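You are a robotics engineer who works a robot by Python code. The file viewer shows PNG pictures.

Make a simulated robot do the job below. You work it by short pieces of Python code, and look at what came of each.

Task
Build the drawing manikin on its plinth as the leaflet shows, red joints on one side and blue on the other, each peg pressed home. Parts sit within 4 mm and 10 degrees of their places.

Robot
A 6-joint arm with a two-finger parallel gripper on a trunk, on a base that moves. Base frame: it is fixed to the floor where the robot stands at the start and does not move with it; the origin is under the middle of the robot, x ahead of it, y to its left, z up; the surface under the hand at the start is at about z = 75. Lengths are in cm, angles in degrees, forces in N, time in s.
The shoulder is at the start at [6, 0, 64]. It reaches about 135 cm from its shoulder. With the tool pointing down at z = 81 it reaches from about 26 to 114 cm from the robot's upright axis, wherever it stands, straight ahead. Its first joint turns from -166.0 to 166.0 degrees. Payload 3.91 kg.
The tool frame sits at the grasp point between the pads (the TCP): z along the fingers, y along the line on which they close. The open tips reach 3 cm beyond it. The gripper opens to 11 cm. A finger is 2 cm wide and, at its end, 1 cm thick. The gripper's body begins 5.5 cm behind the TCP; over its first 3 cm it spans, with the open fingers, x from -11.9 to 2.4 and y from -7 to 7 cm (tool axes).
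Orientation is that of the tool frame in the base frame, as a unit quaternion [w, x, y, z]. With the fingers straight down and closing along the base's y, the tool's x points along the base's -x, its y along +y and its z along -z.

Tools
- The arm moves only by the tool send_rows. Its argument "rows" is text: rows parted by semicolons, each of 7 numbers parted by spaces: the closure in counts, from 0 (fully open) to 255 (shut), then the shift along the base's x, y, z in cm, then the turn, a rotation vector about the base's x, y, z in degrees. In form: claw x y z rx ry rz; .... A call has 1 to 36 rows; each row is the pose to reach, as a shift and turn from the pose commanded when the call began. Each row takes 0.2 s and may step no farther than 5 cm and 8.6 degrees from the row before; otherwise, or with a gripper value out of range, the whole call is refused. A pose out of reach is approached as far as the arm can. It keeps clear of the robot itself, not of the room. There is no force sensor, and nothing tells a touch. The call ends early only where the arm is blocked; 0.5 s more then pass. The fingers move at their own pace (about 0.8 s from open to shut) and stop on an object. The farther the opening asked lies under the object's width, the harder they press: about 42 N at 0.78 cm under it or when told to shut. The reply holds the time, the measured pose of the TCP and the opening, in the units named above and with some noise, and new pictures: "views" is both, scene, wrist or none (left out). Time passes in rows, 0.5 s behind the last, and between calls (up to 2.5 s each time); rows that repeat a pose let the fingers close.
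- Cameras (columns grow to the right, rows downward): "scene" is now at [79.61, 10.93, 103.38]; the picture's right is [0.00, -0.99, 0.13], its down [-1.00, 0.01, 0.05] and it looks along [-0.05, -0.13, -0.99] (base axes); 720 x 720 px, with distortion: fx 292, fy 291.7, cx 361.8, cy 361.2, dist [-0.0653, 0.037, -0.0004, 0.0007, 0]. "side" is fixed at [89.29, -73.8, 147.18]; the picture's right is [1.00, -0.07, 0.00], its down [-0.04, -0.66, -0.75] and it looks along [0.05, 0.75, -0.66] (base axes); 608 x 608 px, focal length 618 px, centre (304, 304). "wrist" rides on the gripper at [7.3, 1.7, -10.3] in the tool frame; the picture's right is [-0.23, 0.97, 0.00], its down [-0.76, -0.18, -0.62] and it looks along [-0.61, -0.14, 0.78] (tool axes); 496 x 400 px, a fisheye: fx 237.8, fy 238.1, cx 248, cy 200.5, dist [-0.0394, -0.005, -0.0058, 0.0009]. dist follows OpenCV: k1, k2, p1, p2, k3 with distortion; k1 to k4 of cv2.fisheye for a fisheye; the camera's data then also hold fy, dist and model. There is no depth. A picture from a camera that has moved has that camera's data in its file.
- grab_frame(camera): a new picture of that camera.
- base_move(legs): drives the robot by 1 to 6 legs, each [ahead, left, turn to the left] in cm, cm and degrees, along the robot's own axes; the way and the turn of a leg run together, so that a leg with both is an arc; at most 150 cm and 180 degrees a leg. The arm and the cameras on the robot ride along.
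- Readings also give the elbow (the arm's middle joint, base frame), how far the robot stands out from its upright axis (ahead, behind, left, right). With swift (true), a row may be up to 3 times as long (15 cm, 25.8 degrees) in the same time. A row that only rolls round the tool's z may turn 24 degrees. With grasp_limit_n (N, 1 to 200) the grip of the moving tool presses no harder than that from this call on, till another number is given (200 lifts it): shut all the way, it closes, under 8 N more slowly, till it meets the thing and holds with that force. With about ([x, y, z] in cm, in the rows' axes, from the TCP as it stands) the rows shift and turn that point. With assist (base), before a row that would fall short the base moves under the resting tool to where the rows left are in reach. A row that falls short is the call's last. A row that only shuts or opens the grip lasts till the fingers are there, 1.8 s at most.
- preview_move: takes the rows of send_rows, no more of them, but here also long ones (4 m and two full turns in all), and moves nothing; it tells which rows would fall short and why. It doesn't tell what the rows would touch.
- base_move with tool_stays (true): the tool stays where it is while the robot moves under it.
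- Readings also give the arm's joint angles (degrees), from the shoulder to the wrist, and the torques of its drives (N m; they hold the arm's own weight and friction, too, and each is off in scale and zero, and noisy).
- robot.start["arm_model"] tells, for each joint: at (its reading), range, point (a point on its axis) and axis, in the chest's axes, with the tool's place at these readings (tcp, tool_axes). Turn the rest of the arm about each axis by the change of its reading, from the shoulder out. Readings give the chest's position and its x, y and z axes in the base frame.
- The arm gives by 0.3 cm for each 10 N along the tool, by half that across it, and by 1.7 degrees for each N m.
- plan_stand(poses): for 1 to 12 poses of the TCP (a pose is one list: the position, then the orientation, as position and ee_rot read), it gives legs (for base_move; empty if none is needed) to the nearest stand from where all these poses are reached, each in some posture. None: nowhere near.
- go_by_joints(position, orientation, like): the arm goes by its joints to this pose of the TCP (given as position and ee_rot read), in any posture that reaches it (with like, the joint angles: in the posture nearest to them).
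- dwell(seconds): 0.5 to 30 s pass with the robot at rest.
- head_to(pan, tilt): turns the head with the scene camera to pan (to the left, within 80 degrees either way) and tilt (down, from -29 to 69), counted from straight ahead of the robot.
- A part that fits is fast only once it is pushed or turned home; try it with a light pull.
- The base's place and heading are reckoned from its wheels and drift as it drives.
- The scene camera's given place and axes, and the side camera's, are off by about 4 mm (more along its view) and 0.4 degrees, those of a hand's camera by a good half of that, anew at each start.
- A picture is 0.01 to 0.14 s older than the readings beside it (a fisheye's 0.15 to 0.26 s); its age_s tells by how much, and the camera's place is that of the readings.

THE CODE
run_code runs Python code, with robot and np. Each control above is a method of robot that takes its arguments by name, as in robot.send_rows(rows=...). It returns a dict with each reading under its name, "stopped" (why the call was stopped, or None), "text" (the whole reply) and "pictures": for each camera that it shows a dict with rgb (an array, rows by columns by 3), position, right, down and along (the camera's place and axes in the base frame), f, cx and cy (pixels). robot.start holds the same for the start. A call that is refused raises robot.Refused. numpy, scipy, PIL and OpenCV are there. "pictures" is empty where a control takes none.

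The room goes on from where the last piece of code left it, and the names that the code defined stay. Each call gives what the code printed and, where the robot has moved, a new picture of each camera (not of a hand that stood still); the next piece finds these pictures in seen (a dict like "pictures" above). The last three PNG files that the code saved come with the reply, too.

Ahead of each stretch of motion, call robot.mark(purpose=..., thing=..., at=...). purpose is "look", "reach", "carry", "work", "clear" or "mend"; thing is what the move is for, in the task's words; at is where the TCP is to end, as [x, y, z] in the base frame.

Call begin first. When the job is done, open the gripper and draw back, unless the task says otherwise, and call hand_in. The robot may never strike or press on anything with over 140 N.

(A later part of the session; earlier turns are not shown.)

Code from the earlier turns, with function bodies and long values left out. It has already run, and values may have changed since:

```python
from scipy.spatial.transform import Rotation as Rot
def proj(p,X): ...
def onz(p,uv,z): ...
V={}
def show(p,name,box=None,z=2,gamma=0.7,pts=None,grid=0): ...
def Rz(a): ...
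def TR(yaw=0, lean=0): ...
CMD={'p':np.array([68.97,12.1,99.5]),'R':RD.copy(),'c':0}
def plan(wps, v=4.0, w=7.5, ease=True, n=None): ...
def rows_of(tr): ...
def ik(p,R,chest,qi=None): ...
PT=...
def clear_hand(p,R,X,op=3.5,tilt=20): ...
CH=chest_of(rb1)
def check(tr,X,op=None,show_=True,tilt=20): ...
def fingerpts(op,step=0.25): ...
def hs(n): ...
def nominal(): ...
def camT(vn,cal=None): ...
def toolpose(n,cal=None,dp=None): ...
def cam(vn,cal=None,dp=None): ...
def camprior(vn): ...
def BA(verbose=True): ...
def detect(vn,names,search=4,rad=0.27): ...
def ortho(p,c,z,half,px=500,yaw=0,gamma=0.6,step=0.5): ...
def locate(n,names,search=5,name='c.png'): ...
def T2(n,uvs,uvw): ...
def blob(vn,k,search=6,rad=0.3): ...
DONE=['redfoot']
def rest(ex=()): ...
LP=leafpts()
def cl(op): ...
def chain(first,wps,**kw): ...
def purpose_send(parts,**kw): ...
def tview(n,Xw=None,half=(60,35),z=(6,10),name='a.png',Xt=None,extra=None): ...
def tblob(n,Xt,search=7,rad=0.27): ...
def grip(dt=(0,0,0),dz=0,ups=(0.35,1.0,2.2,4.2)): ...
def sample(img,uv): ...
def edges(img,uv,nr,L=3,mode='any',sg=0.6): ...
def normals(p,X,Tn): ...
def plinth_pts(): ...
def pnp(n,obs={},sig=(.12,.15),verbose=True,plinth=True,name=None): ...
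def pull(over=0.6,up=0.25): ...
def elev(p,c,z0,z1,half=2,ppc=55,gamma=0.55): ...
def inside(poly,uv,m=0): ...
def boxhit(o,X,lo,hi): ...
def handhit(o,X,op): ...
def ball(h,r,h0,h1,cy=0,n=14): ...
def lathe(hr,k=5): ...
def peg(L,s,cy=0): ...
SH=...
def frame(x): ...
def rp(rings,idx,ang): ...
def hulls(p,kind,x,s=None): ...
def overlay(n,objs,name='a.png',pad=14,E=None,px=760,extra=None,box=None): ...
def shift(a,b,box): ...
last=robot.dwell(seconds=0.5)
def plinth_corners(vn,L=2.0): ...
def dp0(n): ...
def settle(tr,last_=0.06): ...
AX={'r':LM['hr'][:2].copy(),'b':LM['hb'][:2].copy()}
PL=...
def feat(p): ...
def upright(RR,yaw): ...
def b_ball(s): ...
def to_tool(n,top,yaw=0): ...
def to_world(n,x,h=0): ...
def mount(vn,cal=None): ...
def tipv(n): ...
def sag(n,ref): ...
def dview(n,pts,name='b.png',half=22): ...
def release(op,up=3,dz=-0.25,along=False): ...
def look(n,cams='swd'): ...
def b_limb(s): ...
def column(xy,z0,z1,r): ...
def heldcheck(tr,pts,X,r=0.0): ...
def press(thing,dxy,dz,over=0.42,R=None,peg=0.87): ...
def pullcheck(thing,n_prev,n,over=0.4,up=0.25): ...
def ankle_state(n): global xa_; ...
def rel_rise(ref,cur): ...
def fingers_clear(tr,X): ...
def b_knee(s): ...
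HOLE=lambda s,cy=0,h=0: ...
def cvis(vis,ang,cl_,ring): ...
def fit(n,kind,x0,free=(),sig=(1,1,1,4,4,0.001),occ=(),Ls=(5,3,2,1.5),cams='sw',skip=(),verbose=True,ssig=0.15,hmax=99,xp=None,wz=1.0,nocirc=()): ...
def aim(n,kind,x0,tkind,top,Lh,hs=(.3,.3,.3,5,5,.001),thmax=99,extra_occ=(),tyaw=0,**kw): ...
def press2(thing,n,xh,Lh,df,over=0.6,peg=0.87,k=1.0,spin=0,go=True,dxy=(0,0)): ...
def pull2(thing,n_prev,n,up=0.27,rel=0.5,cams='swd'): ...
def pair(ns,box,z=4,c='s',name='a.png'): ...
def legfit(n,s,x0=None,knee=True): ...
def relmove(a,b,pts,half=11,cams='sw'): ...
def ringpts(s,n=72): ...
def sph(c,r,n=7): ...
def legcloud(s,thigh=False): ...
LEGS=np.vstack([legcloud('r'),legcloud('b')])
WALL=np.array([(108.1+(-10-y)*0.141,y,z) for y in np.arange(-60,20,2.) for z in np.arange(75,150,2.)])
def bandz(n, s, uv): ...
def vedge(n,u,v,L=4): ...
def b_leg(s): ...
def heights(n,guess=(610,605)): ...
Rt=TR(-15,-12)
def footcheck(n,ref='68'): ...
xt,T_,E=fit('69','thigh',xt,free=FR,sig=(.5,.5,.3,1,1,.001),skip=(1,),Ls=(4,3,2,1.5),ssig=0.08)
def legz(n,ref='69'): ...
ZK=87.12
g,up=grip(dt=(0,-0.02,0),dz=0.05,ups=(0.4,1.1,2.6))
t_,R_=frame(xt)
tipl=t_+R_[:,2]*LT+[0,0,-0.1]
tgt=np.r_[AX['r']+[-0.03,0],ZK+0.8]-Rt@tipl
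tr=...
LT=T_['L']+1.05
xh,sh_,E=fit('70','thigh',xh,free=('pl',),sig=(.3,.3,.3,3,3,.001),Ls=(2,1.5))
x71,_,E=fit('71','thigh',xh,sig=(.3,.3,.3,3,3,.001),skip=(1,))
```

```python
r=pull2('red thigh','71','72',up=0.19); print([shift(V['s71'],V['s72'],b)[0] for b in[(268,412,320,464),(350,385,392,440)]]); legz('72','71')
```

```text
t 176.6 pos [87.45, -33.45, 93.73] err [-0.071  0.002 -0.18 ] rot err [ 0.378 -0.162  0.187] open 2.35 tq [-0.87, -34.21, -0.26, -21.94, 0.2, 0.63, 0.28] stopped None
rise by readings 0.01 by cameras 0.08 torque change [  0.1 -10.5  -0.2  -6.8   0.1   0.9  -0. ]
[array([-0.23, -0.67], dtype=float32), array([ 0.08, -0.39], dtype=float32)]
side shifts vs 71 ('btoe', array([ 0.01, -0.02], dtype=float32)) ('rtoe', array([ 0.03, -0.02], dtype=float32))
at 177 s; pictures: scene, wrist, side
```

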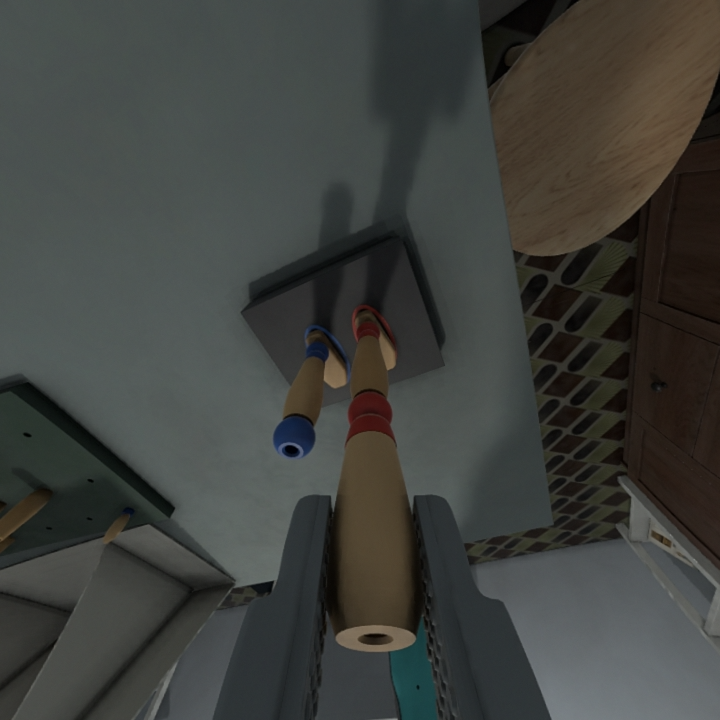

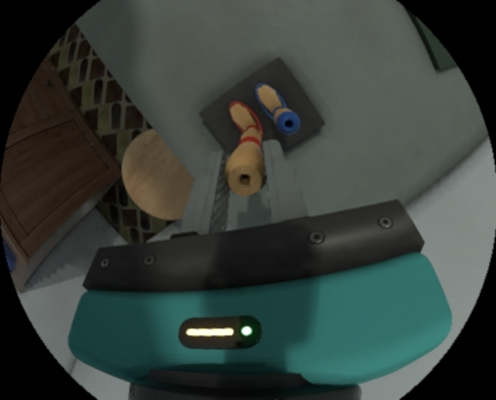

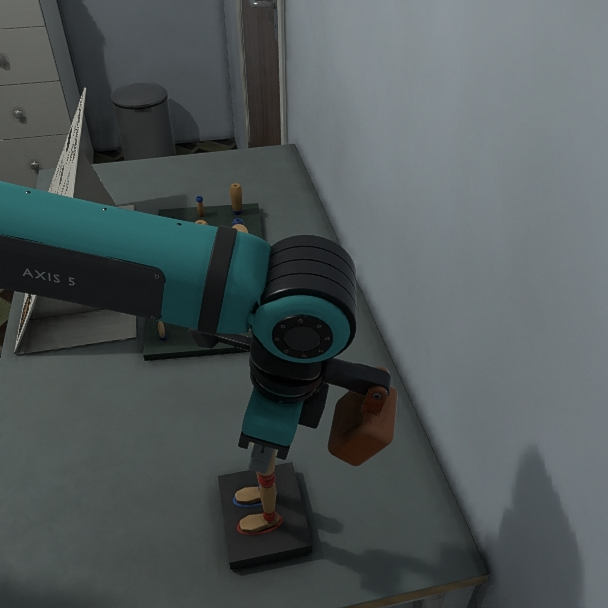

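```python
ZT=93.72
def thighcloud(s): return np.vstack([column(AX[s],z-0.1,z,np.interp(ZT-z,[0,1,2,3.9,6.6],[.91,1.25,1.25,1.11,.82])) for z in np.arange(87.3,ZT+0.01,0.32)])
RT=thighcloud('r')
for yaw,lean in[(-42,-12),(-48,-12),(-55,-12),(62,-12),(55,-12)]:
    R=TR(yaw,lean); pe=np.r_[AX['b'],ZT-1.8]-R@np.array([0,0,1.75]); print(yaw,fingers_clear([(pe,R,cl(2.4)),(pe,R,cl(3.2))],RT),{k:round(float(v),1) for k,v in clear_hand(pe,R,RT).items()})
Rt=TR(-48,-12); top=np.array(PT['bluethigh'][:3],float); pg=top-[0,0,1.8]-Rt@np.array([0,0,1.65])
rel=release(3.3,up=3.4,dz=-0.19)
tr=settle(chain(rel,[(rel[-1][0]+[-0.2,4,1.2],TR(-18,-12),cl(3.6),3.5),((85.0,5,95.5),TR(-35,-12),cl(3.9)),(pg+[0.4,-3.5,7],Rt,cl(3.9),4),(pg+[0,0,3.2],Rt,cl(3.9),2.5),(pg,Rt,cl(3.9),1.8)]))
for X in(np.vstack([LEGS,RT]),WALL,LP,rest(['bluethigh'])): check(tr,X)
print(fingers_clear(tr,RT)[:9]); print(fingers_clear(tr,column(top[:2],77,83,1.25))[-8:])
```

```text
-42 [0.51 0.51] {'body': 4.8, 'neck': 8.2, 'wcam': 10.1, 'scam': 4.3, 'brk': 10.2, 'fing': 0.5}
-48 [0.74 0.74] {'body': 4.8, 'neck': 8.1, 'wcam': 10.1, 'scam': 4.1, 'brk': 10.2, 'fing': 0.7}
-55 [0.94 0.94] {'body': 4.8, 'neck': 8.1, 'wcam': 10.1, 'scam': 3.9, 'brk': 10.1, 'fing': 1.0}
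62 [0.63 0.63] {'body': 6.0, 'neck': 9.3, 'wcam': 10.2, 'scam': 9.5, 'brk': 11.7, 'fing': 0.6}
55 [0.4  0.34] {'body': 5.9, 'neck': 9.2, 'wcam': 10.2, 'scam': 9.3, 'brk': 11.6, 'fing': 0.3}
rows 27 {'fore': 17.4, 'wrist': 16.1, 'body': 5.4, 'neck': 8.3, 'wcam': 9.8, 'scam': 6.6, 'brk': 10.9, 'fing': 0.4} q end [-45.  29.   0.  78.  13.  73.  90.] j6 max 92.0 j7 9.0 90.0
rows 27 {'fore': 17.9, 'wrist': 11.4, 'body': 11.9, 'neck': 13.4, 'wcam': 17.0, 'scam': 7.6, 'brk': 10.2, 'fing': 16.2} q end [-45.  29.   0.  78.  13.  73.  90.] j6 max 92.0 j7 9.0 90.0
rows 27 {'fore': 7.0, 'wrist': 22.2, 'body': 17.5, 'neck': 22.0, 'wcam': 18.0, 'scam': 26.1, 'brk': 24.2, 'fing': 19.4} q end [-45.  29.   0.  78.  13.  73.  90.] j6 max 92.0 j7 9.0 90.0
rows 27 {'fore': 18.3, 'wrist': 16.5, 'body': 6.5, 'neck': 11.0, 'wcam': 13.6, 'scam': 2.8, 'brk': 10.3, 'fing': 3.5} q end [-45.  29.   0.  78.  13.  73.  90.] j6 max 92.0 j7 9.0 90.0
[ 0.42  0.42  0.42  0.8   1.01  2.16  5.43  9.08 12.79]
[7.16 4.99 3.35 1.39 0.73 0.73 0.73 0.73]
at 177 s; pictures: none, as the robot has not moved
```

```python
r=purpose_send([(('clear','red thigh'),tr[:4]),(('reach','blue thigh'),tr[4:])]); look('73'); legz('73')
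x0=to_tool('73',top); xt,_,E=fit('73','thigh',x0,sig=(.5,.5,.3,1,1,.001),skip=(1,),Ls=(7,4,2,1.5)); print(x0); overlay('73',[('thigh',xt)])
print(to_world('73',xt)[0],frame(xt)[0]+frame(xt)[1][:,2]*1.8)
```

```text
t 177.9 pos [87.65, -33.39, 97.13] err [0.129 0.062 0.01 ] rot err [ 0.25  -0.26   0.198] open 3.26 tq [-0.95, -31.08, 0.17, -21.28, -0.01, 0.2, 0.29] stopped None
t 183.4 pos [82.71, 36.87, 82.88] err [ 0.068 -0.145  0.093] rot err [-0.259 -0.202  0.183] open 3.86 tq [-0.87, -51.38, -0.16, -20.31, 0.15, -0.09, 0.31] stopped None
side shifts vs 69 ('btoe', array([-0.25,  0.  ], dtype=float32)) ('rtoe', array([-0.04, -0.08], dtype=float32))
thigh 73 [  0.408   0.089   0.047  -0.172 -11.955 -47.787] sd [0.01 0.   0.   0.05 0.07] {} sp0:180/0.14 sc0:36/0.13 sc1:14/0.09 sc2:14/0.09 wp0:69/0.79 wc2:11/1.13
[  0.444   0.014   0.037  -0.087 -11.731 -47.787]
[82.491 37.295 82.956] [0.035 0.094 1.808]
at 183 s; pictures: scene, wrist, side, a.png
```

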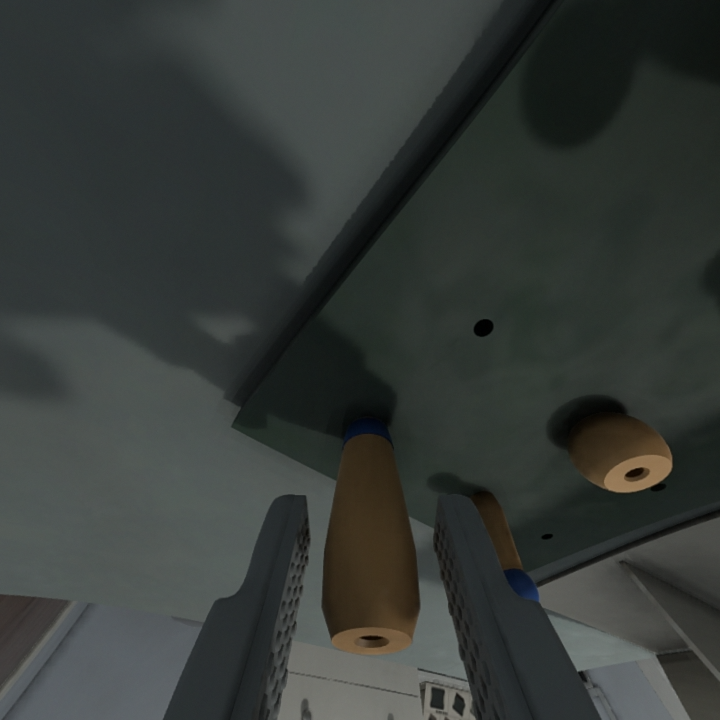

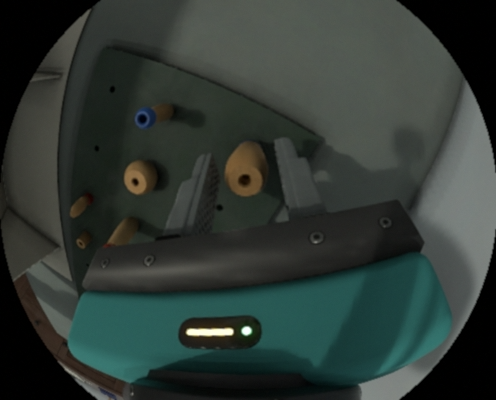

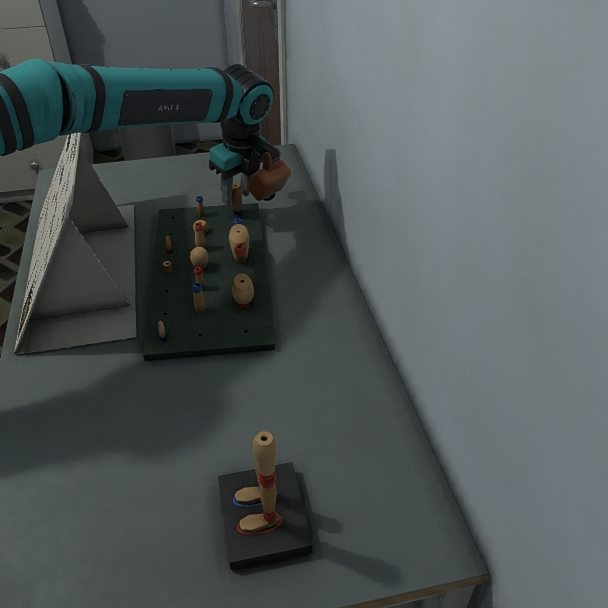

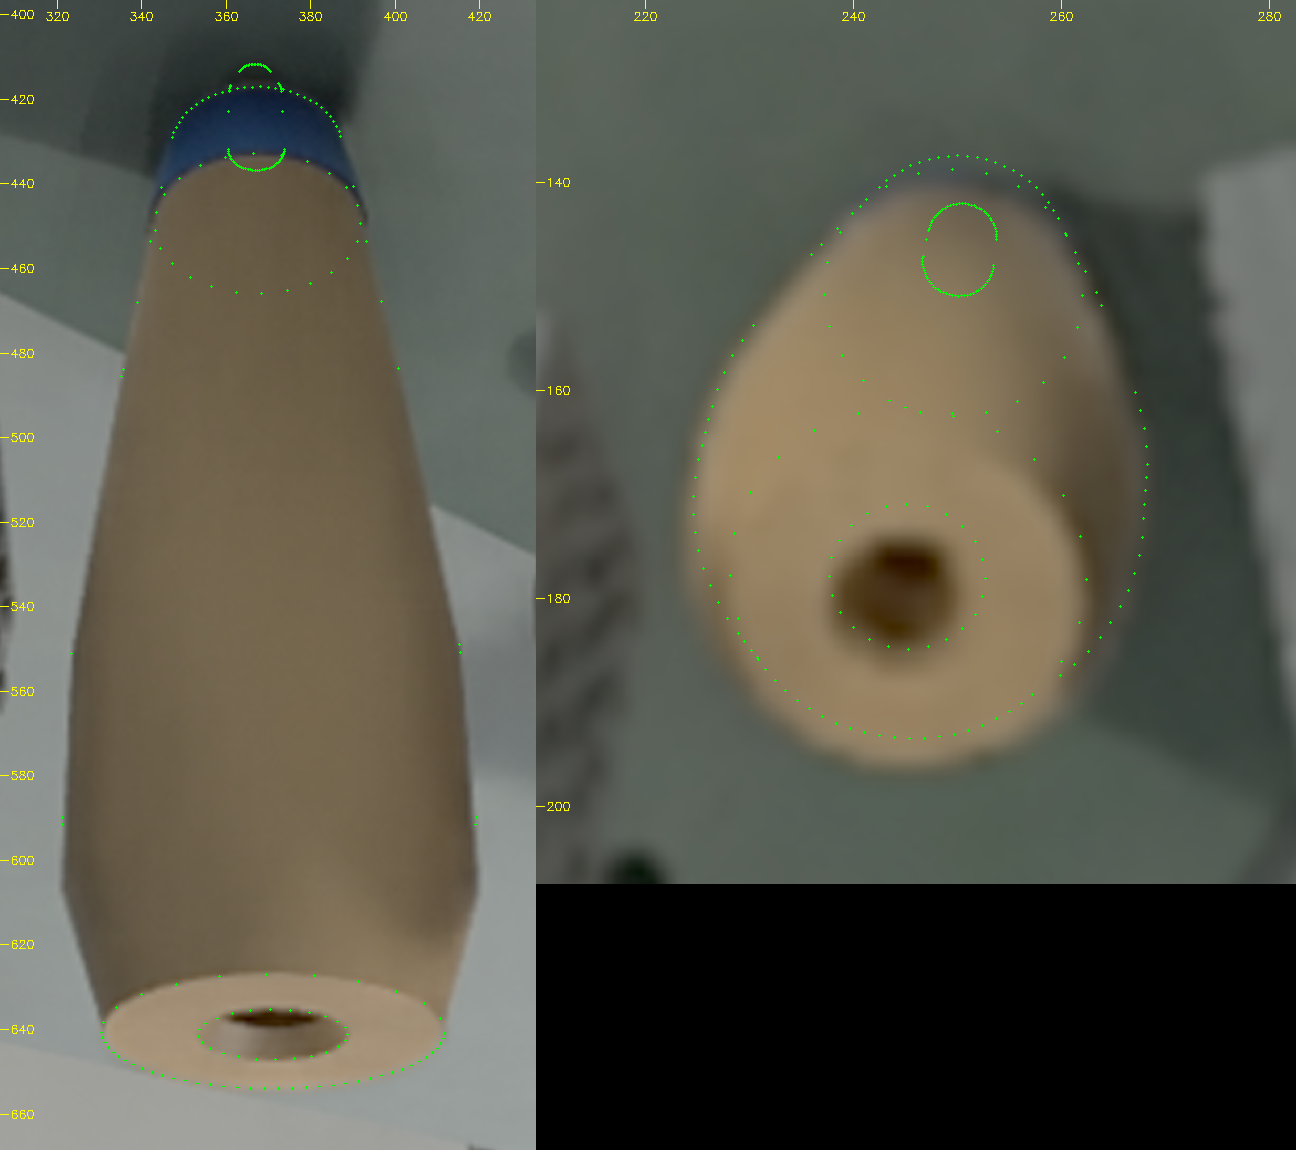

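```python
legz('73','57')
g,up=grip(dt=(0,0.09,0),dz=0.0,ups=(0.4,1.1,2.6))
t_,R_=frame(xt); tipl=t_+R_[:,2]*LT+[0,-0.1,0]; tgt=np.r_[AX['b']+[-0.06,0],87.08+0.75]-Rt@tipl
tr=settle(chain(g+up,[(up[-1][0]+[0.2,-1.5,5],Rt,255),((84.5,18,95.5),Rt,255),((86.0,-12,97.5),Rt,255),(tgt+[-0.3,2.5,1.5],Rt,255,3),(tgt+[0,0.15,0.5],Rt,255,2),(tgt,Rt,255,1.2)]))
for X in(np.vstack([LEGS,RT]),WALL,LP,rest(['bluethigh'])): check(tr,X,op=2.4)
print(heldcheck(tr[8:],np.array([tipl]),np.vstack([LEGS,RT]),0.27),heldcheck(tr[8:],np.array([tipl]),rest(['bluethigh']),0.27),tgt)
r=purpose_send([(('reach','blue thigh'),tr[:5]),(('carry','blue thigh'),tr[5:])],grasp_limit_n=20); look('74'); DONE.append('bluethigh'); pnp('74',{})
x0=xt.copy(); x0[1]-=0.09
xh,xa,df=aim('74','thigh',x0,'knee',np.r_[AX['b'],87.08],LT,hs=(.3,.3,.3,3,3,.001))
for s in 'rb':
    x,_,E=fit('74','leg',to_tool('74',np.r_[AX[s],87.08]),sig=(.4,.4,.4,2,2,.001),occ=[('thigh',xh),('thigh',to_tool('74',np.r_[AX['r'],ZT]))],Ls=(5,3,2,1.5),skip=(3,)); print(s,to_world('74',x)[0],to_world('74',x,10.17)[0])
```

```text
side shifts vs 57 ('btoe', array([-0.35,  0.31], dtype=float32)) ('rtoe', array([-0.02,  0.  ], dtype=float32))
rows 31 {'fore': 19.1, 'wrist': 17.2, 'body': 6.5, 'neck': 9.8, 'wcam': 11.7, 'scam': 5.0, 'brk': 11.8, 'fing': 1.1} q end [ 5.  6.  0. 96.  8. 87. 42.] j6 max 88.0 j7 42.0 90.0
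rows 31 {'fore': 17.9, 'wrist': 11.6, 'body': 11.3, 'neck': 13.4, 'wcam': 16.4, 'scam': 8.2, 'brk': 10.7, 'fing': 16.3} q end [ 5.  6.  0. 96.  8. 87. 42.] j6 max 88.0 j7 42.0 90.0
rows 31 {'fore': 7.0, 'wrist': 22.3, 'body': 17.1, 'neck': 22.1, 'wcam': 19.8, 'scam': 25.0, 'brk': 24.3, 'fing': 20.1} q end [ 5.  6.  0. 96.  8. 87. 42.] j6 max 88.0 j7 42.0 90.0
rows 31 {'fore': 18.3, 'wrist': 16.5, 'body': 6.5, 'neck': 11.0, 'wcam': 13.6, 'scam': 2.9, 'brk': 10.3, 'fing': 4.0} q end [ 5.  6.  0. 96.  8. 87. 42.] j6 max 88.0 j7 42.0 90.0
0.6 3.8 [ 87.016 -29.966  95.33 ]
t 185.2 pos [82.74, 36.91, 82.89] err [ 0.031 -0.165  0.103] rot err [-0.264 -0.212  0.229] open 2.36 tq [-0.89, -49.07, -0.15, -19.72, 0.05, -0.05, 0.36] stopped None
t 191.5 pos [87.03, -29.96, 95.36] err [0.014 0.006 0.03 ] rot err [ 0.1   -0.486  0.03 ] open 0.0 tq [-1.28, -29.01, -0.06, -20.49, 0.09, 0.02, 0.39] stopped None
pnp 74 vis-cmd [0.038 0.065 0.072] [ 0.003 -0.443  0.095] res [] edges {'s': 58, 'w': 45} 0.19
thigh 74 [  0.808   0.162   0.025   1.607 -15.77  -47.787] sd [0.06 0.04 0.03 0.46 0.54] {} sp0:2/1.11 sp1:25/0.30 wp0:35/0.37
knee 74 [ -1.335  -0.009   8.229   0.245 -11.727 -47.871] sd [0.01 0.01 0.02 0.32 0.29] {} sp0:91/0.21 sc0:17/0.18 sc2:17/0.13 wp0:43/0.16
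tip [ 86.876 -29.709  88.025] hole [ 86.841 -29.606  87.073] diff [ 0.036 -0.103  0.951] axis [ 0.031 -0.067 -0.997]
leg 74 [ -4.412  -2.123   7.565   0.162 -12.128 -47.871] sd [0.02 0.01 0.07 0.11 0.17] {} sp0:20/0.11 sp1:26/0.14 sp2:36/0.08 sc1:14/0.18
r [ 87.382 -33.359  87.087] [ 87.454 -33.394  76.917]
leg 74 [ -1.296  -0.007   8.268   0.263 -12.23  -47.871] sd [0.03 0.01 0.05 0.08 0.19] {} sp0:55/0.13 sp1:41/0.19 sp2:42/0.20 sc1:14/0.11 wp0:9/0.17 wp1:16/0.77 wp2:15/1.15
b [ 86.811 -29.57   87.044] [ 86.883 -29.631  76.874]
at 191 s; pictures: scene, wrist, side, a.png
```

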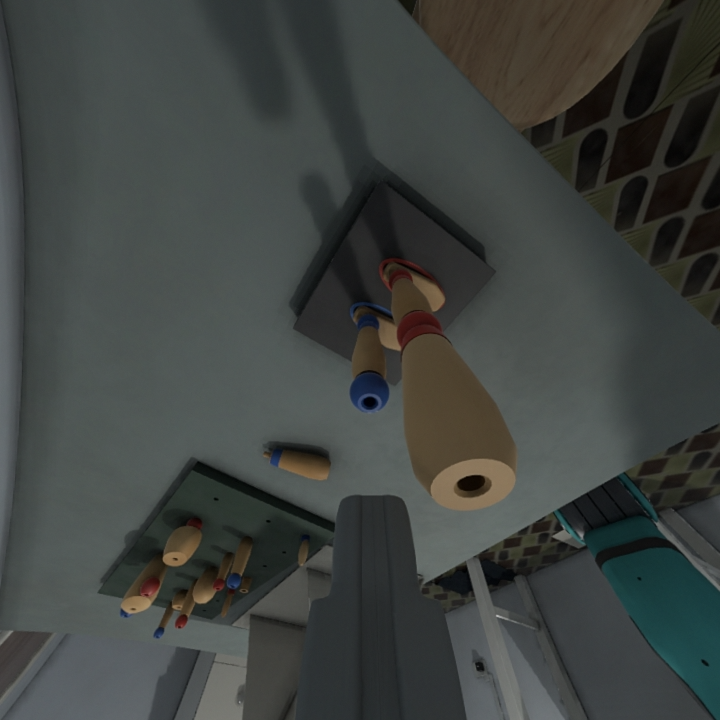

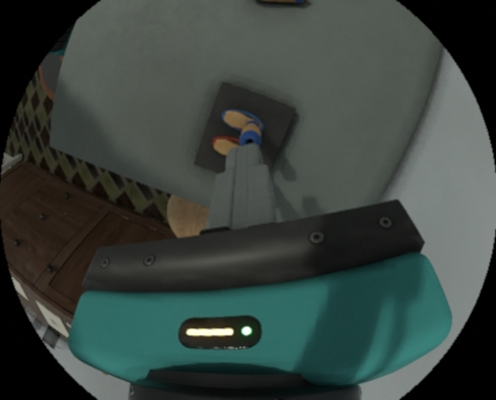

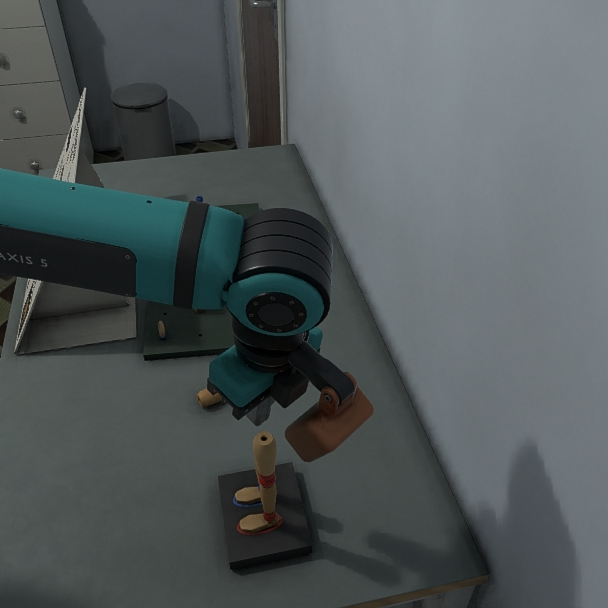

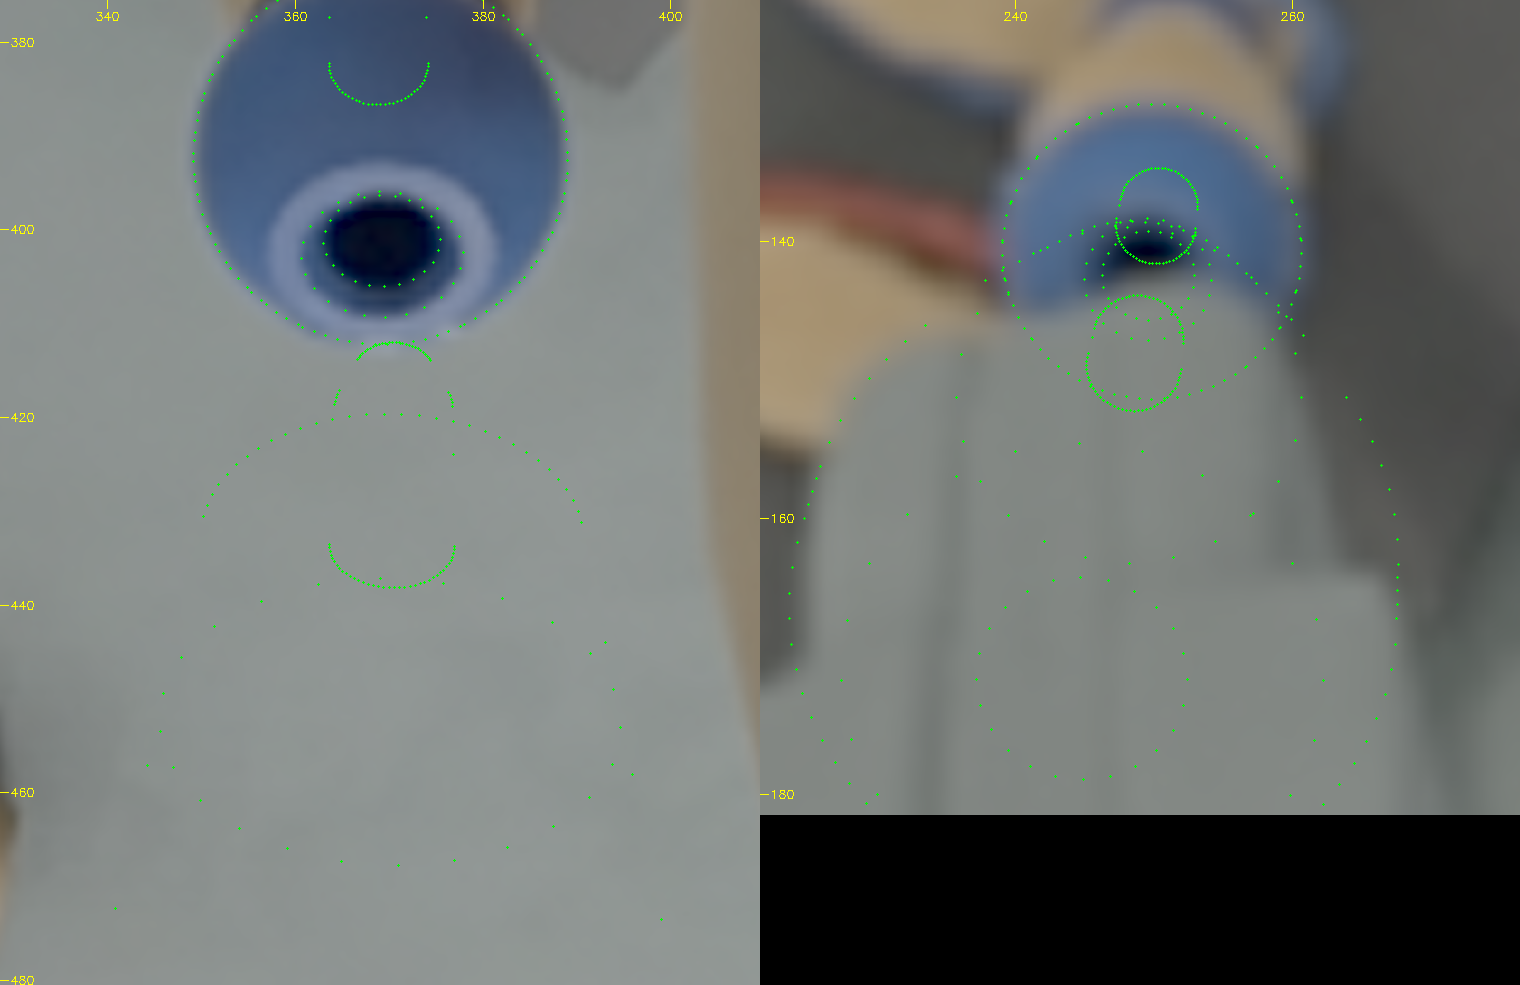

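```python
DONE.remove('bluethigh')
p=cam('s74'); a=onz(p,(264.5,454.5),75.72)[0]; b=onz(p,(328,467),76.3)[0]; print(a,b,np.linalg.norm(a-b),np.degrees(np.arctan2(*(a-b)[1::-1])))
def lying(n,top,az,pitch=-4.3):
    # part frame for a lying part: its z (top to peg) along azimuth az
    t,R=toolpose(n); d=Rz(az)@np.array([np.cos(np.radians(pitch)),0,np.sin(np.radians(pitch))]); z=d@R; v=np.cross([0,0,1.],z); an=np.degrees(np.arctan2(np.linalg.norm(v),z[2])); v=v/np.linalg.norm(v)*an
    return np.r_[(np.array(top)-t)@R,v[0],v[1],0]
az=np.degrees(np.arctan2(*(a-b)[1::-1])); x0=lying('74',b,az); print(x0)
show(V['s74'],'a.png',(85,430,355,645),4,0.55,grid=20,pts=proj(p,np.array([v[:3] for k,v in PT.items() if k not in DONE],float)))
show(V['d74'],'b.png',(130,310,290,430),6,0.55,grid=20,pts=proj(cam('d74'),np.array([a,b])))
for n in('20','22'): R=V['s'+n]['cmd']['R']; print(n,R[:,2].round(2),R[:,0].round(2))
```

```text
[83.937 -9.413 75.72 ] [ 77.849 -13.256  76.3  ] 7.22256816967774 32.263743921971
[ 14.256   4.217  22.487 -85.972 -16.028   0.   ]
20 [-0.    0.64 -0.77] [ 0.01 -0.77 -0.64]
22 [-0.33 -0.63 -0.7 ] [-0.33 -0.62  0.71]
at 191 s; pictures: a.png, b.png
```

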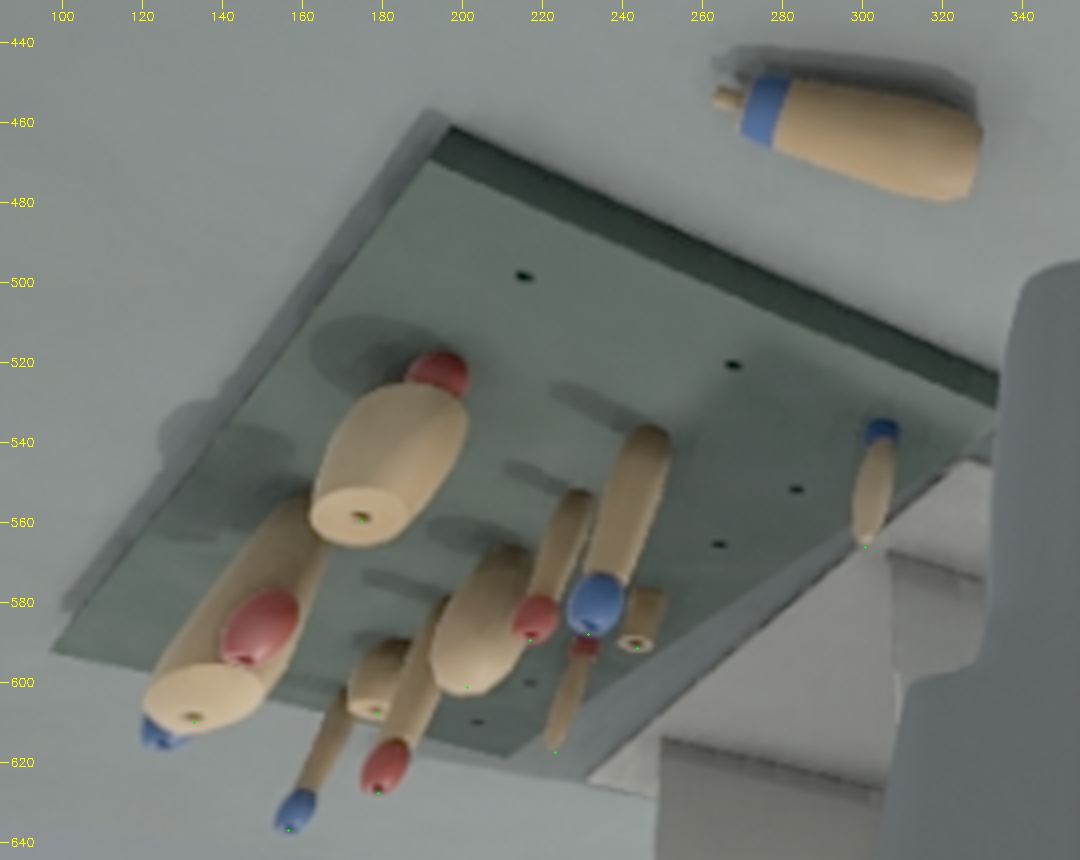

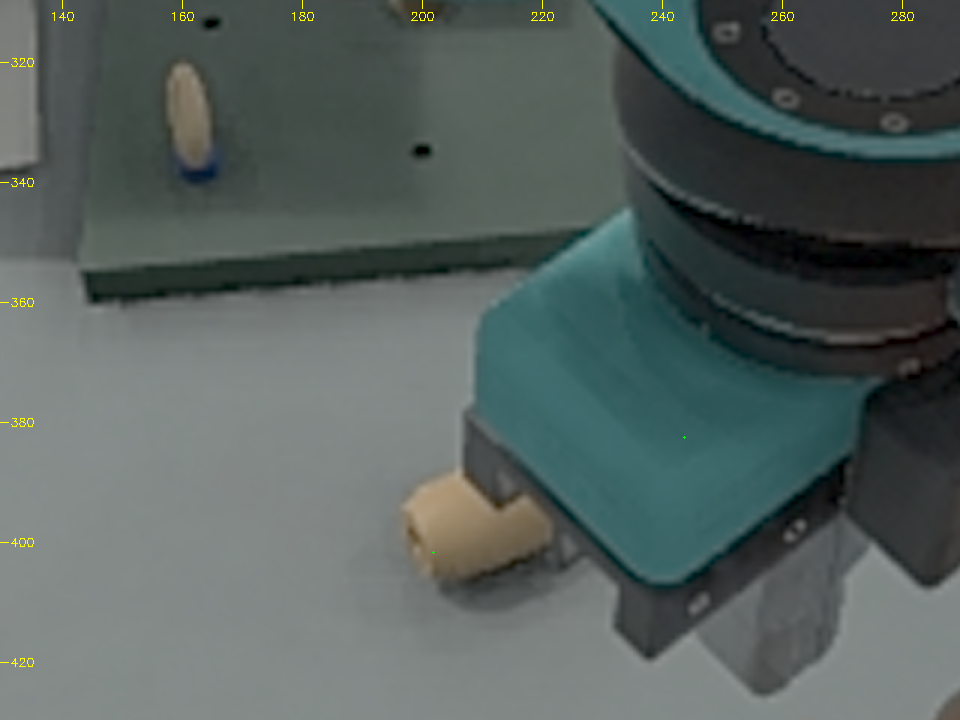

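```python
xy,_,E=fit('74','thigh',x0,sig=(.3,.3,.3,3,3,.001),Ls=(5,3,2,1.5),cams='s',nocirc=(0,1)); a,Rw=to_world('74',xy); print(a,to_world('74',xy,1.5)[0],to_world('74',xy,LT)[0],Rw[:,2])
cp=cam('s74')['position']; w=to_world('74',xy,1.5)[0]; k=(76.23-cp[2])/(w[2]-cp[2]); wg=cp+(w-cp)*k; az=np.degrees(np.arctan2(Rw[1,2],Rw[0,2])); print(wg,az,k)
print(proj(cam('d74'),cp+(a-cp)*k))
Rg=TR(az,45); gl=np.array([0.2,0,2.35]); pg=wg-Rg@gl; hov=pg-Rg[:,2]*0.3+[0,0,1.7]
tr=settle(plan([(CMD['p']+[-0.3,1.5,2.2],TR(-44,-8),cl(1),3),((83.5,-21,96),TR(-15,12),cl(3)),(hov+[0.5,-1.5,6],TR(az-6,40),cl(4)),(hov,Rg,cl(4),2.5)]))
for X in(np.vstack([LEGS,RT]),LP,rest(['bluethigh']),PL): check(tr,X)
for ps in(65,75,85):
    Re=TR(ps,-45+4); pe=np.r_[AX['b'],ZT-1.5]-Re@gl; print(ps,fingers_clear([(pe,Re,cl(2.4)),(pe,Re,cl(3.2))],RT),{k:round(float(v),1) for k,v in clear_hand(pe,Re,RT).items()}); check([(pe,Re,200)],WALL)
```

```text
thigh 74 [ 14.886   4.21   22.696 -84.692 -22.968   0.   ] sd [0.13 0.05 0.15 0.76 1.89] {} sp0:94/0.09 sp1:41/0.07 sc2:14/0.05
[ 77.403 -12.771  76.223] [ 78.726 -12.077  76.094] [84.054 -9.283 75.575] [ 0.882  0.463 -0.086]
[ 78.815 -12.227  76.23 ] 27.67341512155596 0.9936839237367949
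[[199.395 399.674]]
rows 17 {'fore': 20.8, 'wrist': 18.9, 'body': 8.3, 'neck': 11.6, 'wcam': 13.6, 'scam': 6.7, 'brk': 13.5, 'fing': 2.2} q end [-11. -11.   0. 137.  51.  15. -62.] j6 max 87.0 j7 -62.0 41.0
rows 17 {'fore': 18.2, 'wrist': 14.9, 'body': 15.2, 'neck': 17.7, 'wcam': 17.4, 'scam': 18.5, 'brk': 19.5, 'fing': 20.8} q end [-11. -11.   0. 137.  51.  15. -62.] j6 max 87.0 j7 -62.0 41.0
rows 17 {'fore': 25.3, 'wrist': 20.2, 'body': 9.2, 'neck': 15.2, 'wcam': 14.8, 'scam': 13.1, 'brk': 17.0, 'fing': 11.0} q end [-11. -11.   0. 137.  51.  15. -62.] j6 max 87.0 j7 -62.0 41.0
rows 17 {'fore': 26.3, 'wrist': 19.6, 'body': 8.6, 'neck': 14.9, 'wcam': 16.5, 'scam': 15.1, 'brk': 16.8, 'fing': 10.7} q end [-11. -11.   0. 137.  51.  15. -62.] j6 max 87.0 j7 -62.0 41.0
65 [0.89 0.89] {'body': 8.2, 'neck': 11.5, 'wcam': 12.5, 'scam': 10.8, 'brk': 14.0, 'fing': 0.9}
rows 1 {'fore': 17.2, 'wrist': 10.8, 'body': 12.1, 'neck': 12.0, 'wcam': 18.7, 'scam': 11.1, 'brk': 12.5, 'fing': 18.5} q end [ -9.  11.   0.  97. -33.  97. -52.] j6 max 97.0 j7 -52.0 -52.0
75 [1.24 1.24] {'body': 8.5, 'neck': 11.7, 'wcam': 12.6, 'scam': 11.2, 'brk': 14.3, 'fing': 1.2}
rows 1 {'fore': 19.6, 'wrist': 13.1, 'body': 13.2, 'neck': 14.3, 'wcam': 20.2, 'scam': 13.7, 'brk': 15.2, 'fing': 19.2} q end [-10.   9.   0. 100. -36.  92. -59.] j6 max 92.0 j7 -59.0 -59.0
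85 [1.48 1.54] {'body': 8.6, 'neck': 11.8, 'wcam': 12.7, 'scam': 11.4, 'brk': 14.4, 'fing': 1.6}
rows 1 {'fore': 22.0, 'wrist': 15.5, 'body': 14.6, 'neck': 16.8, 'wcam': 21.7, 'scam': 16.6, 'brk': 18.2, 'fing': 20.1} q end [-11.   6.   0. 102. -39.  86. -66.] j6 max 86.0 j7 -66.0 -66.0
at 191 s; pictures: none, as the robot has not moved
```

```python
Rg=TR(az,38); gl=np.array([0.15,0,2.4]); pg=wg-Rg@gl; print('lowest corner',(pg+Rg@[1,0,3])[2]); hov=pg+[0,0,1.5]
tr=settle(plan([(CMD['p']+[-0.3,1.5,2.2],TR(-44,-8),cl(1),3),((83.5,-21,96),TR(-15,10),cl(3)),(hov+[0.5,-1.5,6],TR(az-6,33),cl(4)),(hov,Rg,cl(4),2.5)]))
q=np.array(last['joint angles'])
for p,R,c in tr: q,e=ik(p,R,CH,q); print(q.round(0),end=' ')
print(); check(tr,np.vstack([LEGS,RT])); print(robot.preview_move(rows=rows_of(tr))['text'][:300]); print([j['range'] for j in robot.start['arm_model']['joints']] if 'joints' in robot.start['arm_model'] else '')
```

```text
lowest corner 75.23388129380916
[ 4.  5.  0. 96.  6. 87. 41.] [ 2.  4.  0. 97.  4. 84. 38.] [-1.  2.  0. 99.  2. 80. 34.] [ -3.   0.   0. 101.  -0.  77.  31.] [ -5.  -1.   0. 103.  -2.  72.  27.] [ -7.  -3.   0. 106.  -4.  68.  24.] [ -9.  -5.   0. 109.  -4.  63.  19.] [-10.  -7.   0. 113.  -3.  57.  14.] [-11.  -9.   0. 117.  -1.  50.   8.] [-11. -10.   0. 121.   1.  44.   1.] [-12. -11.   0. 125.   5.  37.  -7.] [-12. -11.   0. 128.  11.  31. -18.] [-12. -11.   0. 131.  16.  27. -25.] [-12. -10.   0. 133.  24.  22. -34.] [-12.  -9.   0. 134.  29.  21. -40.] [-12.  -9.   0. 134.  29.  21. -40.] 
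rows 16 {'fore': 20.9, 'wrist': 18.7, 'body': 8.3, 'neck': 11.7, 'wcam': 13.6, 'scam': 6.7, 'brk': 13.6, 'fing': 2.2} q end [-12.  -9.   0. 134.  29.  21. -40.] j6 max 87.0 j7 -40.0 41.0
every row is in reach
at 191 s; pictures: scene, wrist, side
```

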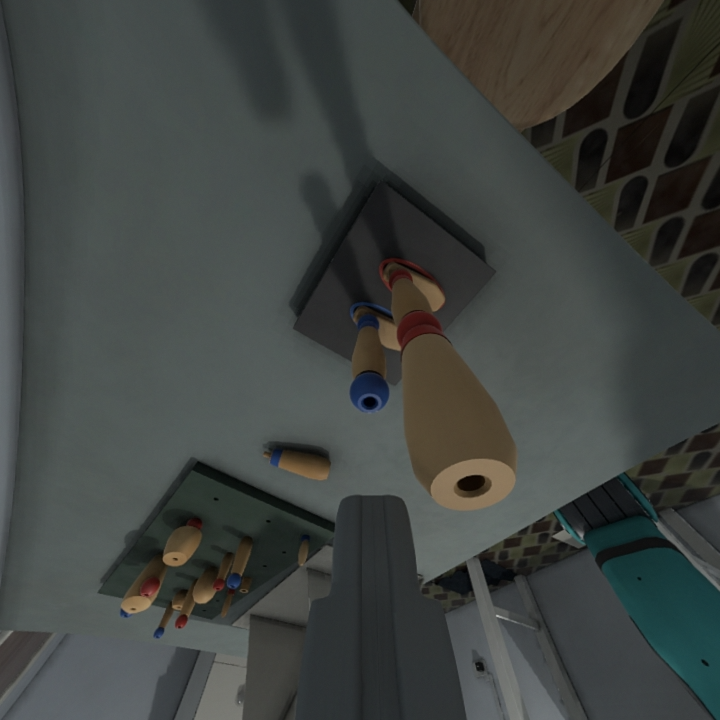

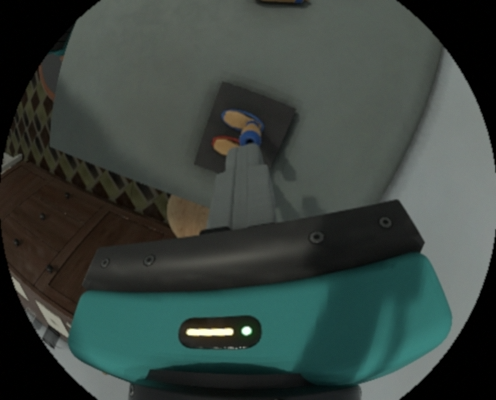

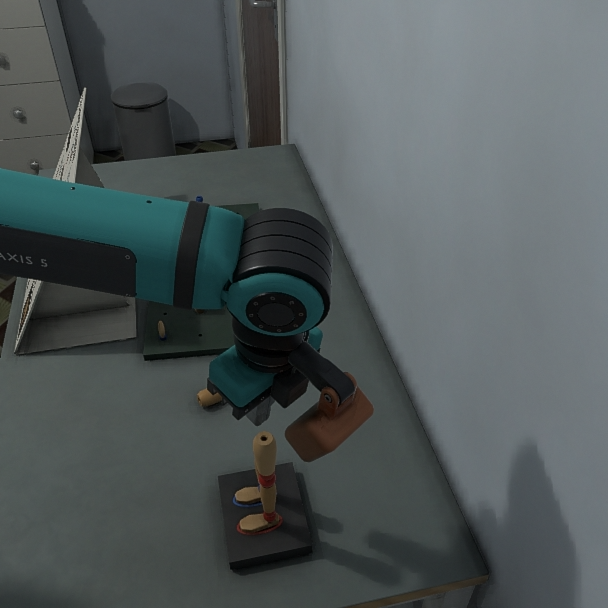

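```python
r=purpose_send([(('mend','blue thigh'),tr)]); look('75')
x0=lying('75',cp+(a-cp)*k,az,-5); xy,_,E=fit('75','thigh',x0,sig=(.6,.6,.6,4,4,.001),Ls=(9,5,3,2,1.5),nocirc=(1,)); overlay('75',[('thigh',xy)])
w,Rw=to_world('75',xy,1.5); print(w,np.degrees(np.arctan2(Rw[1,2],Rw[0,2])),Rw[:,2],'in tool',frame(xy)[0]+1.5*frame(xy)[1][:,2],frame(xy)[1][:,2],toolpose('75')[0]-CMD['p'])
```

```text
t 195.0 pos [77.57, -12.81, 79.7] err [-0.041  0.049 -0.014] rot err [-0.199 -0.189  0.396] open 3.99 tq [-1.35, -10.65, 0.05, -19.68, 0.13, -0.8, 0.35] stopped None
thigh 75 [  2.171  -0.082   2.519   0.934 -46.036   0.   ] sd [0.01 0.   0.01 0.07 0.18] {} sp0:167/0.27 sp1:44/0.16 sc2:14/0.83 wp0:98/0.44 wc2:14/0.31
[ 78.768 -12.289  76.232] 27.16336084431406 [ 0.885  0.454 -0.101] in tool [ 1.092 -0.104  3.56 ] [-0.72  -0.015  0.694] [-0.083  0.046 -0.008]
at 195 s; pictures: scene, wrist, side, a.png
```

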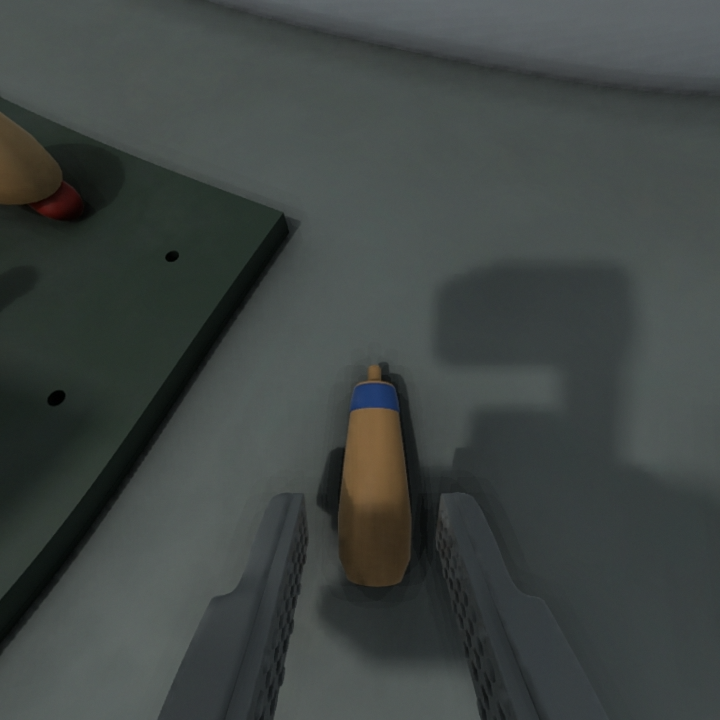

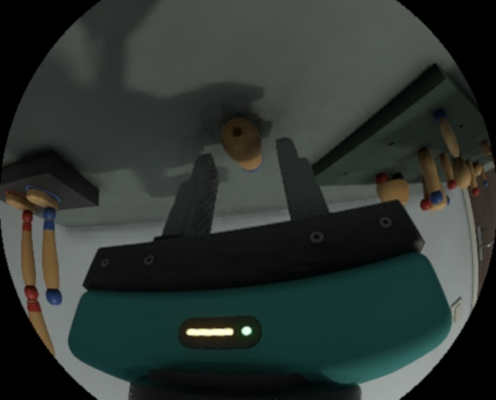

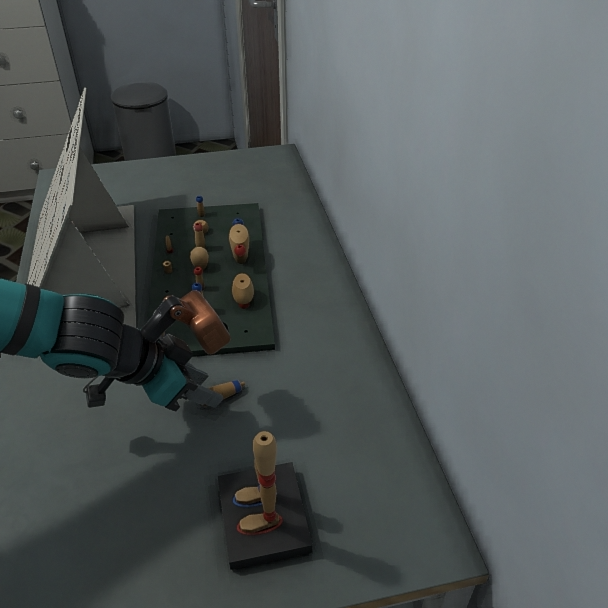

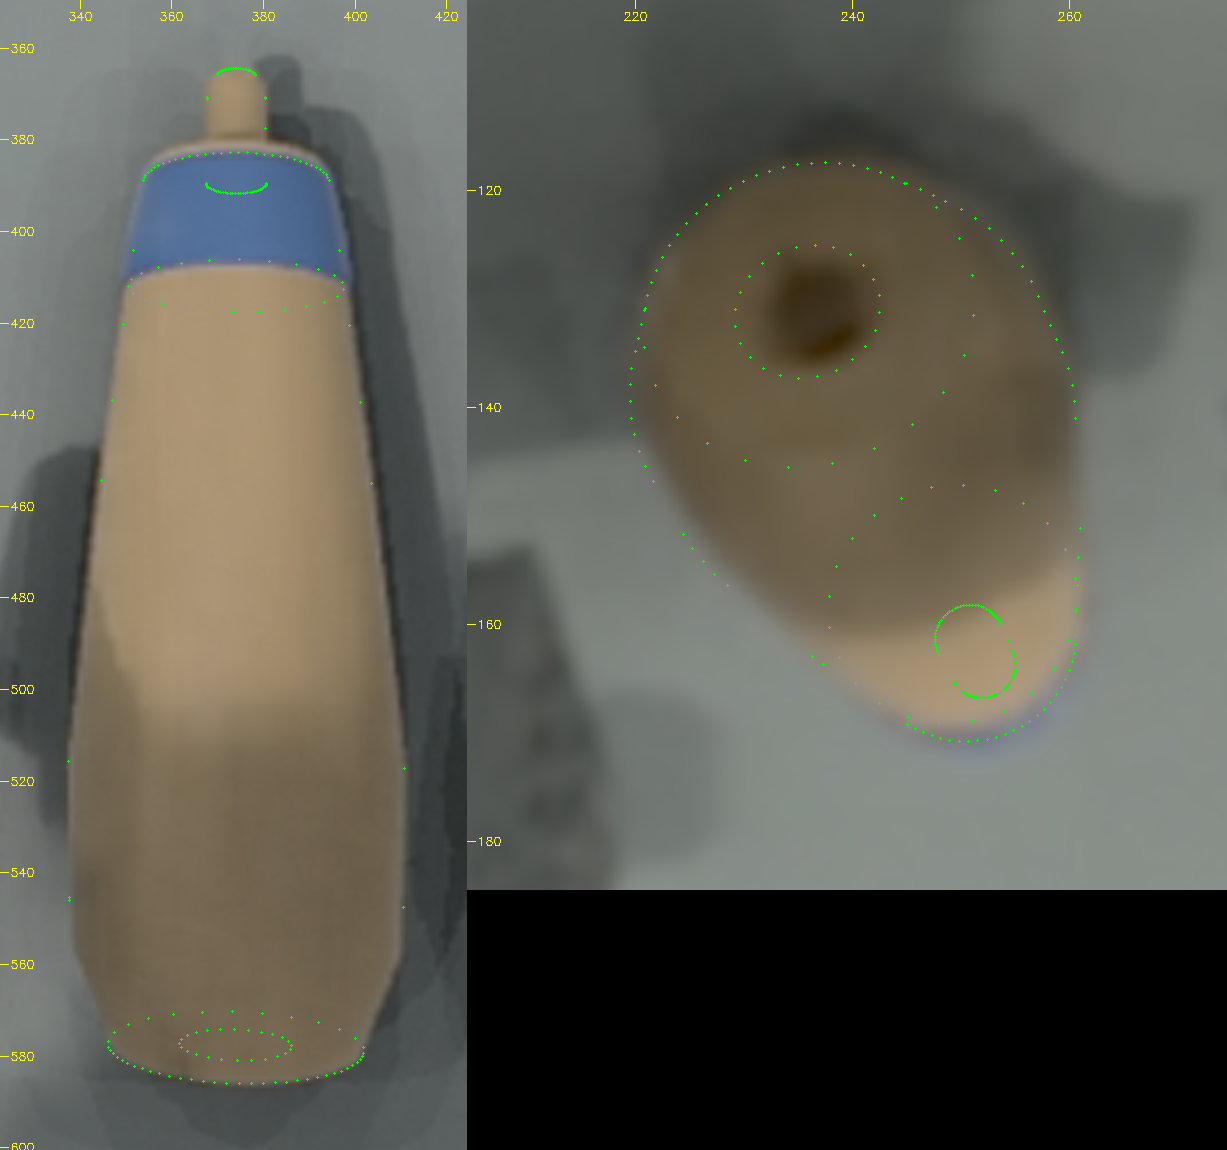

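```python
t_,R_=frame(xy); gcur=t_+1.5*R_[:,2]; R0=CMD['R']; Rg=Rz(-0.8)@R0; pg=CMD['p']+R0@gcur-Rg@gl
d=[(pg+[0,0,0.6],Rg,cl(3.6)),(pg,Rg,cl(3.2)),(pg,Rg,cl(2.8)),(pg,Rg,255),(pg,Rg,255),(pg,Rg,255),(pg,Rg,255)]
ax_=np.array([-0.72,0,0.694]); tipl=gl+ax_*(LT-1.5); Re=TR(70,-46); tgt=np.r_[AX['b'],87.08+1.1]-Re@tipl
mid=lambda a:Rot.from_rotvec(Rot.from_matrix(Re@Rg.T).as_rotvec()*a).as_matrix()@Rg
tr=settle(chain(d+[(pg+[0,0,0.5],Rg,255),(pg+[0,0,1.8],Rg,255)],[(pg+[1,-1,8],mid(0.15),255,3),((83,-19,95),mid(0.65),255,3),(tgt+[-0.3,2.0,1.2],Re,255,3),(tgt,Re,255,1.5)]))
for X in(np.vstack([LEGS,RT]),LP,rest(['bluethigh']),WALL): check(tr,X,op=2.4)
print(heldcheck(tr[8:],np.array([tipl]),np.vstack([LEGS,RT]),0.27),[round((p+R@tipl)[2],1) for p,R,c in tr[7:]],tgt)
r=purpose_send([(('mend','blue thigh'),tr[:7])],grasp_limit_n=20)
if 2.2<r['opening']<2.6: r=purpose_send([(('carry','blue thigh'),tr[7:])])
look('76'); pnp('76',{})
x0=np.r_[gl-1.5*ax_,0,-46,0]
xh,xa,df=aim('76','thigh',x0,'knee',np.r_[AX['b'],87.08],LT,hs=(.4,.3,.4,4,5,.001),Ls=(9,5,3,2,1.5),nocirc=(1,))
```

```text
rows 26 {'fore': 21.0, 'wrist': 18.3, 'body': 10.0, 'neck': 13.1, 'wcam': 14.2, 'scam': 10.5, 'brk': 15.6, 'fing': 1.6} q end [-11.  10.   0.  97. -39.  99. -56.] j6 max 101.0 j7 -56.0 -26.0
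rows 26 {'fore': 17.2, 'wrist': 14.5, 'body': 15.5, 'neck': 17.4, 'wcam': 18.5, 'scam': 19.0, 'brk': 19.7, 'fing': 21.9} q end [-11.  10.   0.  97. -39.  99. -56.] j6 max 101.0 j7 -56.0 -26.0
rows 26 {'fore': 23.9, 'wrist': 18.3, 'body': 8.4, 'neck': 14.2, 'wcam': 13.9, 'scam': 12.4, 'brk': 16.0, 'fing': 11.9} q end [-11.  10.   0.  97. -39.  99. -56.] j6 max 101.0 j7 -56.0 -26.0
rows 26 {'fore': 17.7, 'wrist': 11.2, 'body': 12.3, 'neck': 12.4, 'wcam': 18.9, 'scam': 12.0, 'brk': 13.5, 'fing': 18.6} q end [-11.  10.   0.  97. -39.  99. -56.] j6 max 101.0 j7 -56.0 -26.0
0.9 [np.float64(76.1), np.float64(77.4), np.float64(78.8), np.float64(81.0), np.float64(82.5), np.float64(83.6), np.float64(84.6), np.float64(85.5), np.float64(86.3), np.float64(86.9), np.float64(87.4), np.float64(87.9), np.float64(88.3), np.float64(88.8), np.float64(89.2), np.float64(89.4), np.float64(88.6), np.float64(88.2), np.float64(88.2)] [ 87.431 -27.935  95.778]
t 197.7 pos [77.51, -12.99, 78.25] err [-0.116 -0.043  0.03 ] rot err [-0.207 -0.112  0.089] open 2.37 tq [-0.86, -11.0, -0.24, -18.43, 0.1, -0.7, 0.37] stopped None
t 201.8 pos [87.35, -27.82, 95.8] err [-0.081  0.115  0.022] rot err [0.444 0.359 0.174] open 2.36 tq [-0.89, -32.99, -0.07, -20.0, -0.86, 0.58, 0.34] stopped None
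pnp 76 vis-cmd [ 0.041  0.018 -0.038] [0.357 0.232 0.111] res [] edges {'s': 36, 'w': 23} 0.14
thigh 76 [  1.221   0.055   1.502   2.188 -46.875   0.   ] sd [0.01 0.   0.01 0.08 0.2 ] {} sp0:151/0.23 sp1:44/0.48 sc2:7/1.23 wp0:79/0.46 wc2:3/0.61
knee 76 [ -4.864  -0.045   7.448   0.4   -45.685  70.255] sd [0.01 0.01 0.03 0.29 0.29] {} sp0:108/0.19 sc0:17/0.09 sc1:11/0.10 wp0:19/0.49
tip [ 87.015 -29.641  88.033] hole [ 86.806 -29.739  87.059] diff [0.208 0.098 0.974] axis [ 0.033  0.009 -0.999]
at 202 s; pictures: scene, wrist, side, a.png
```

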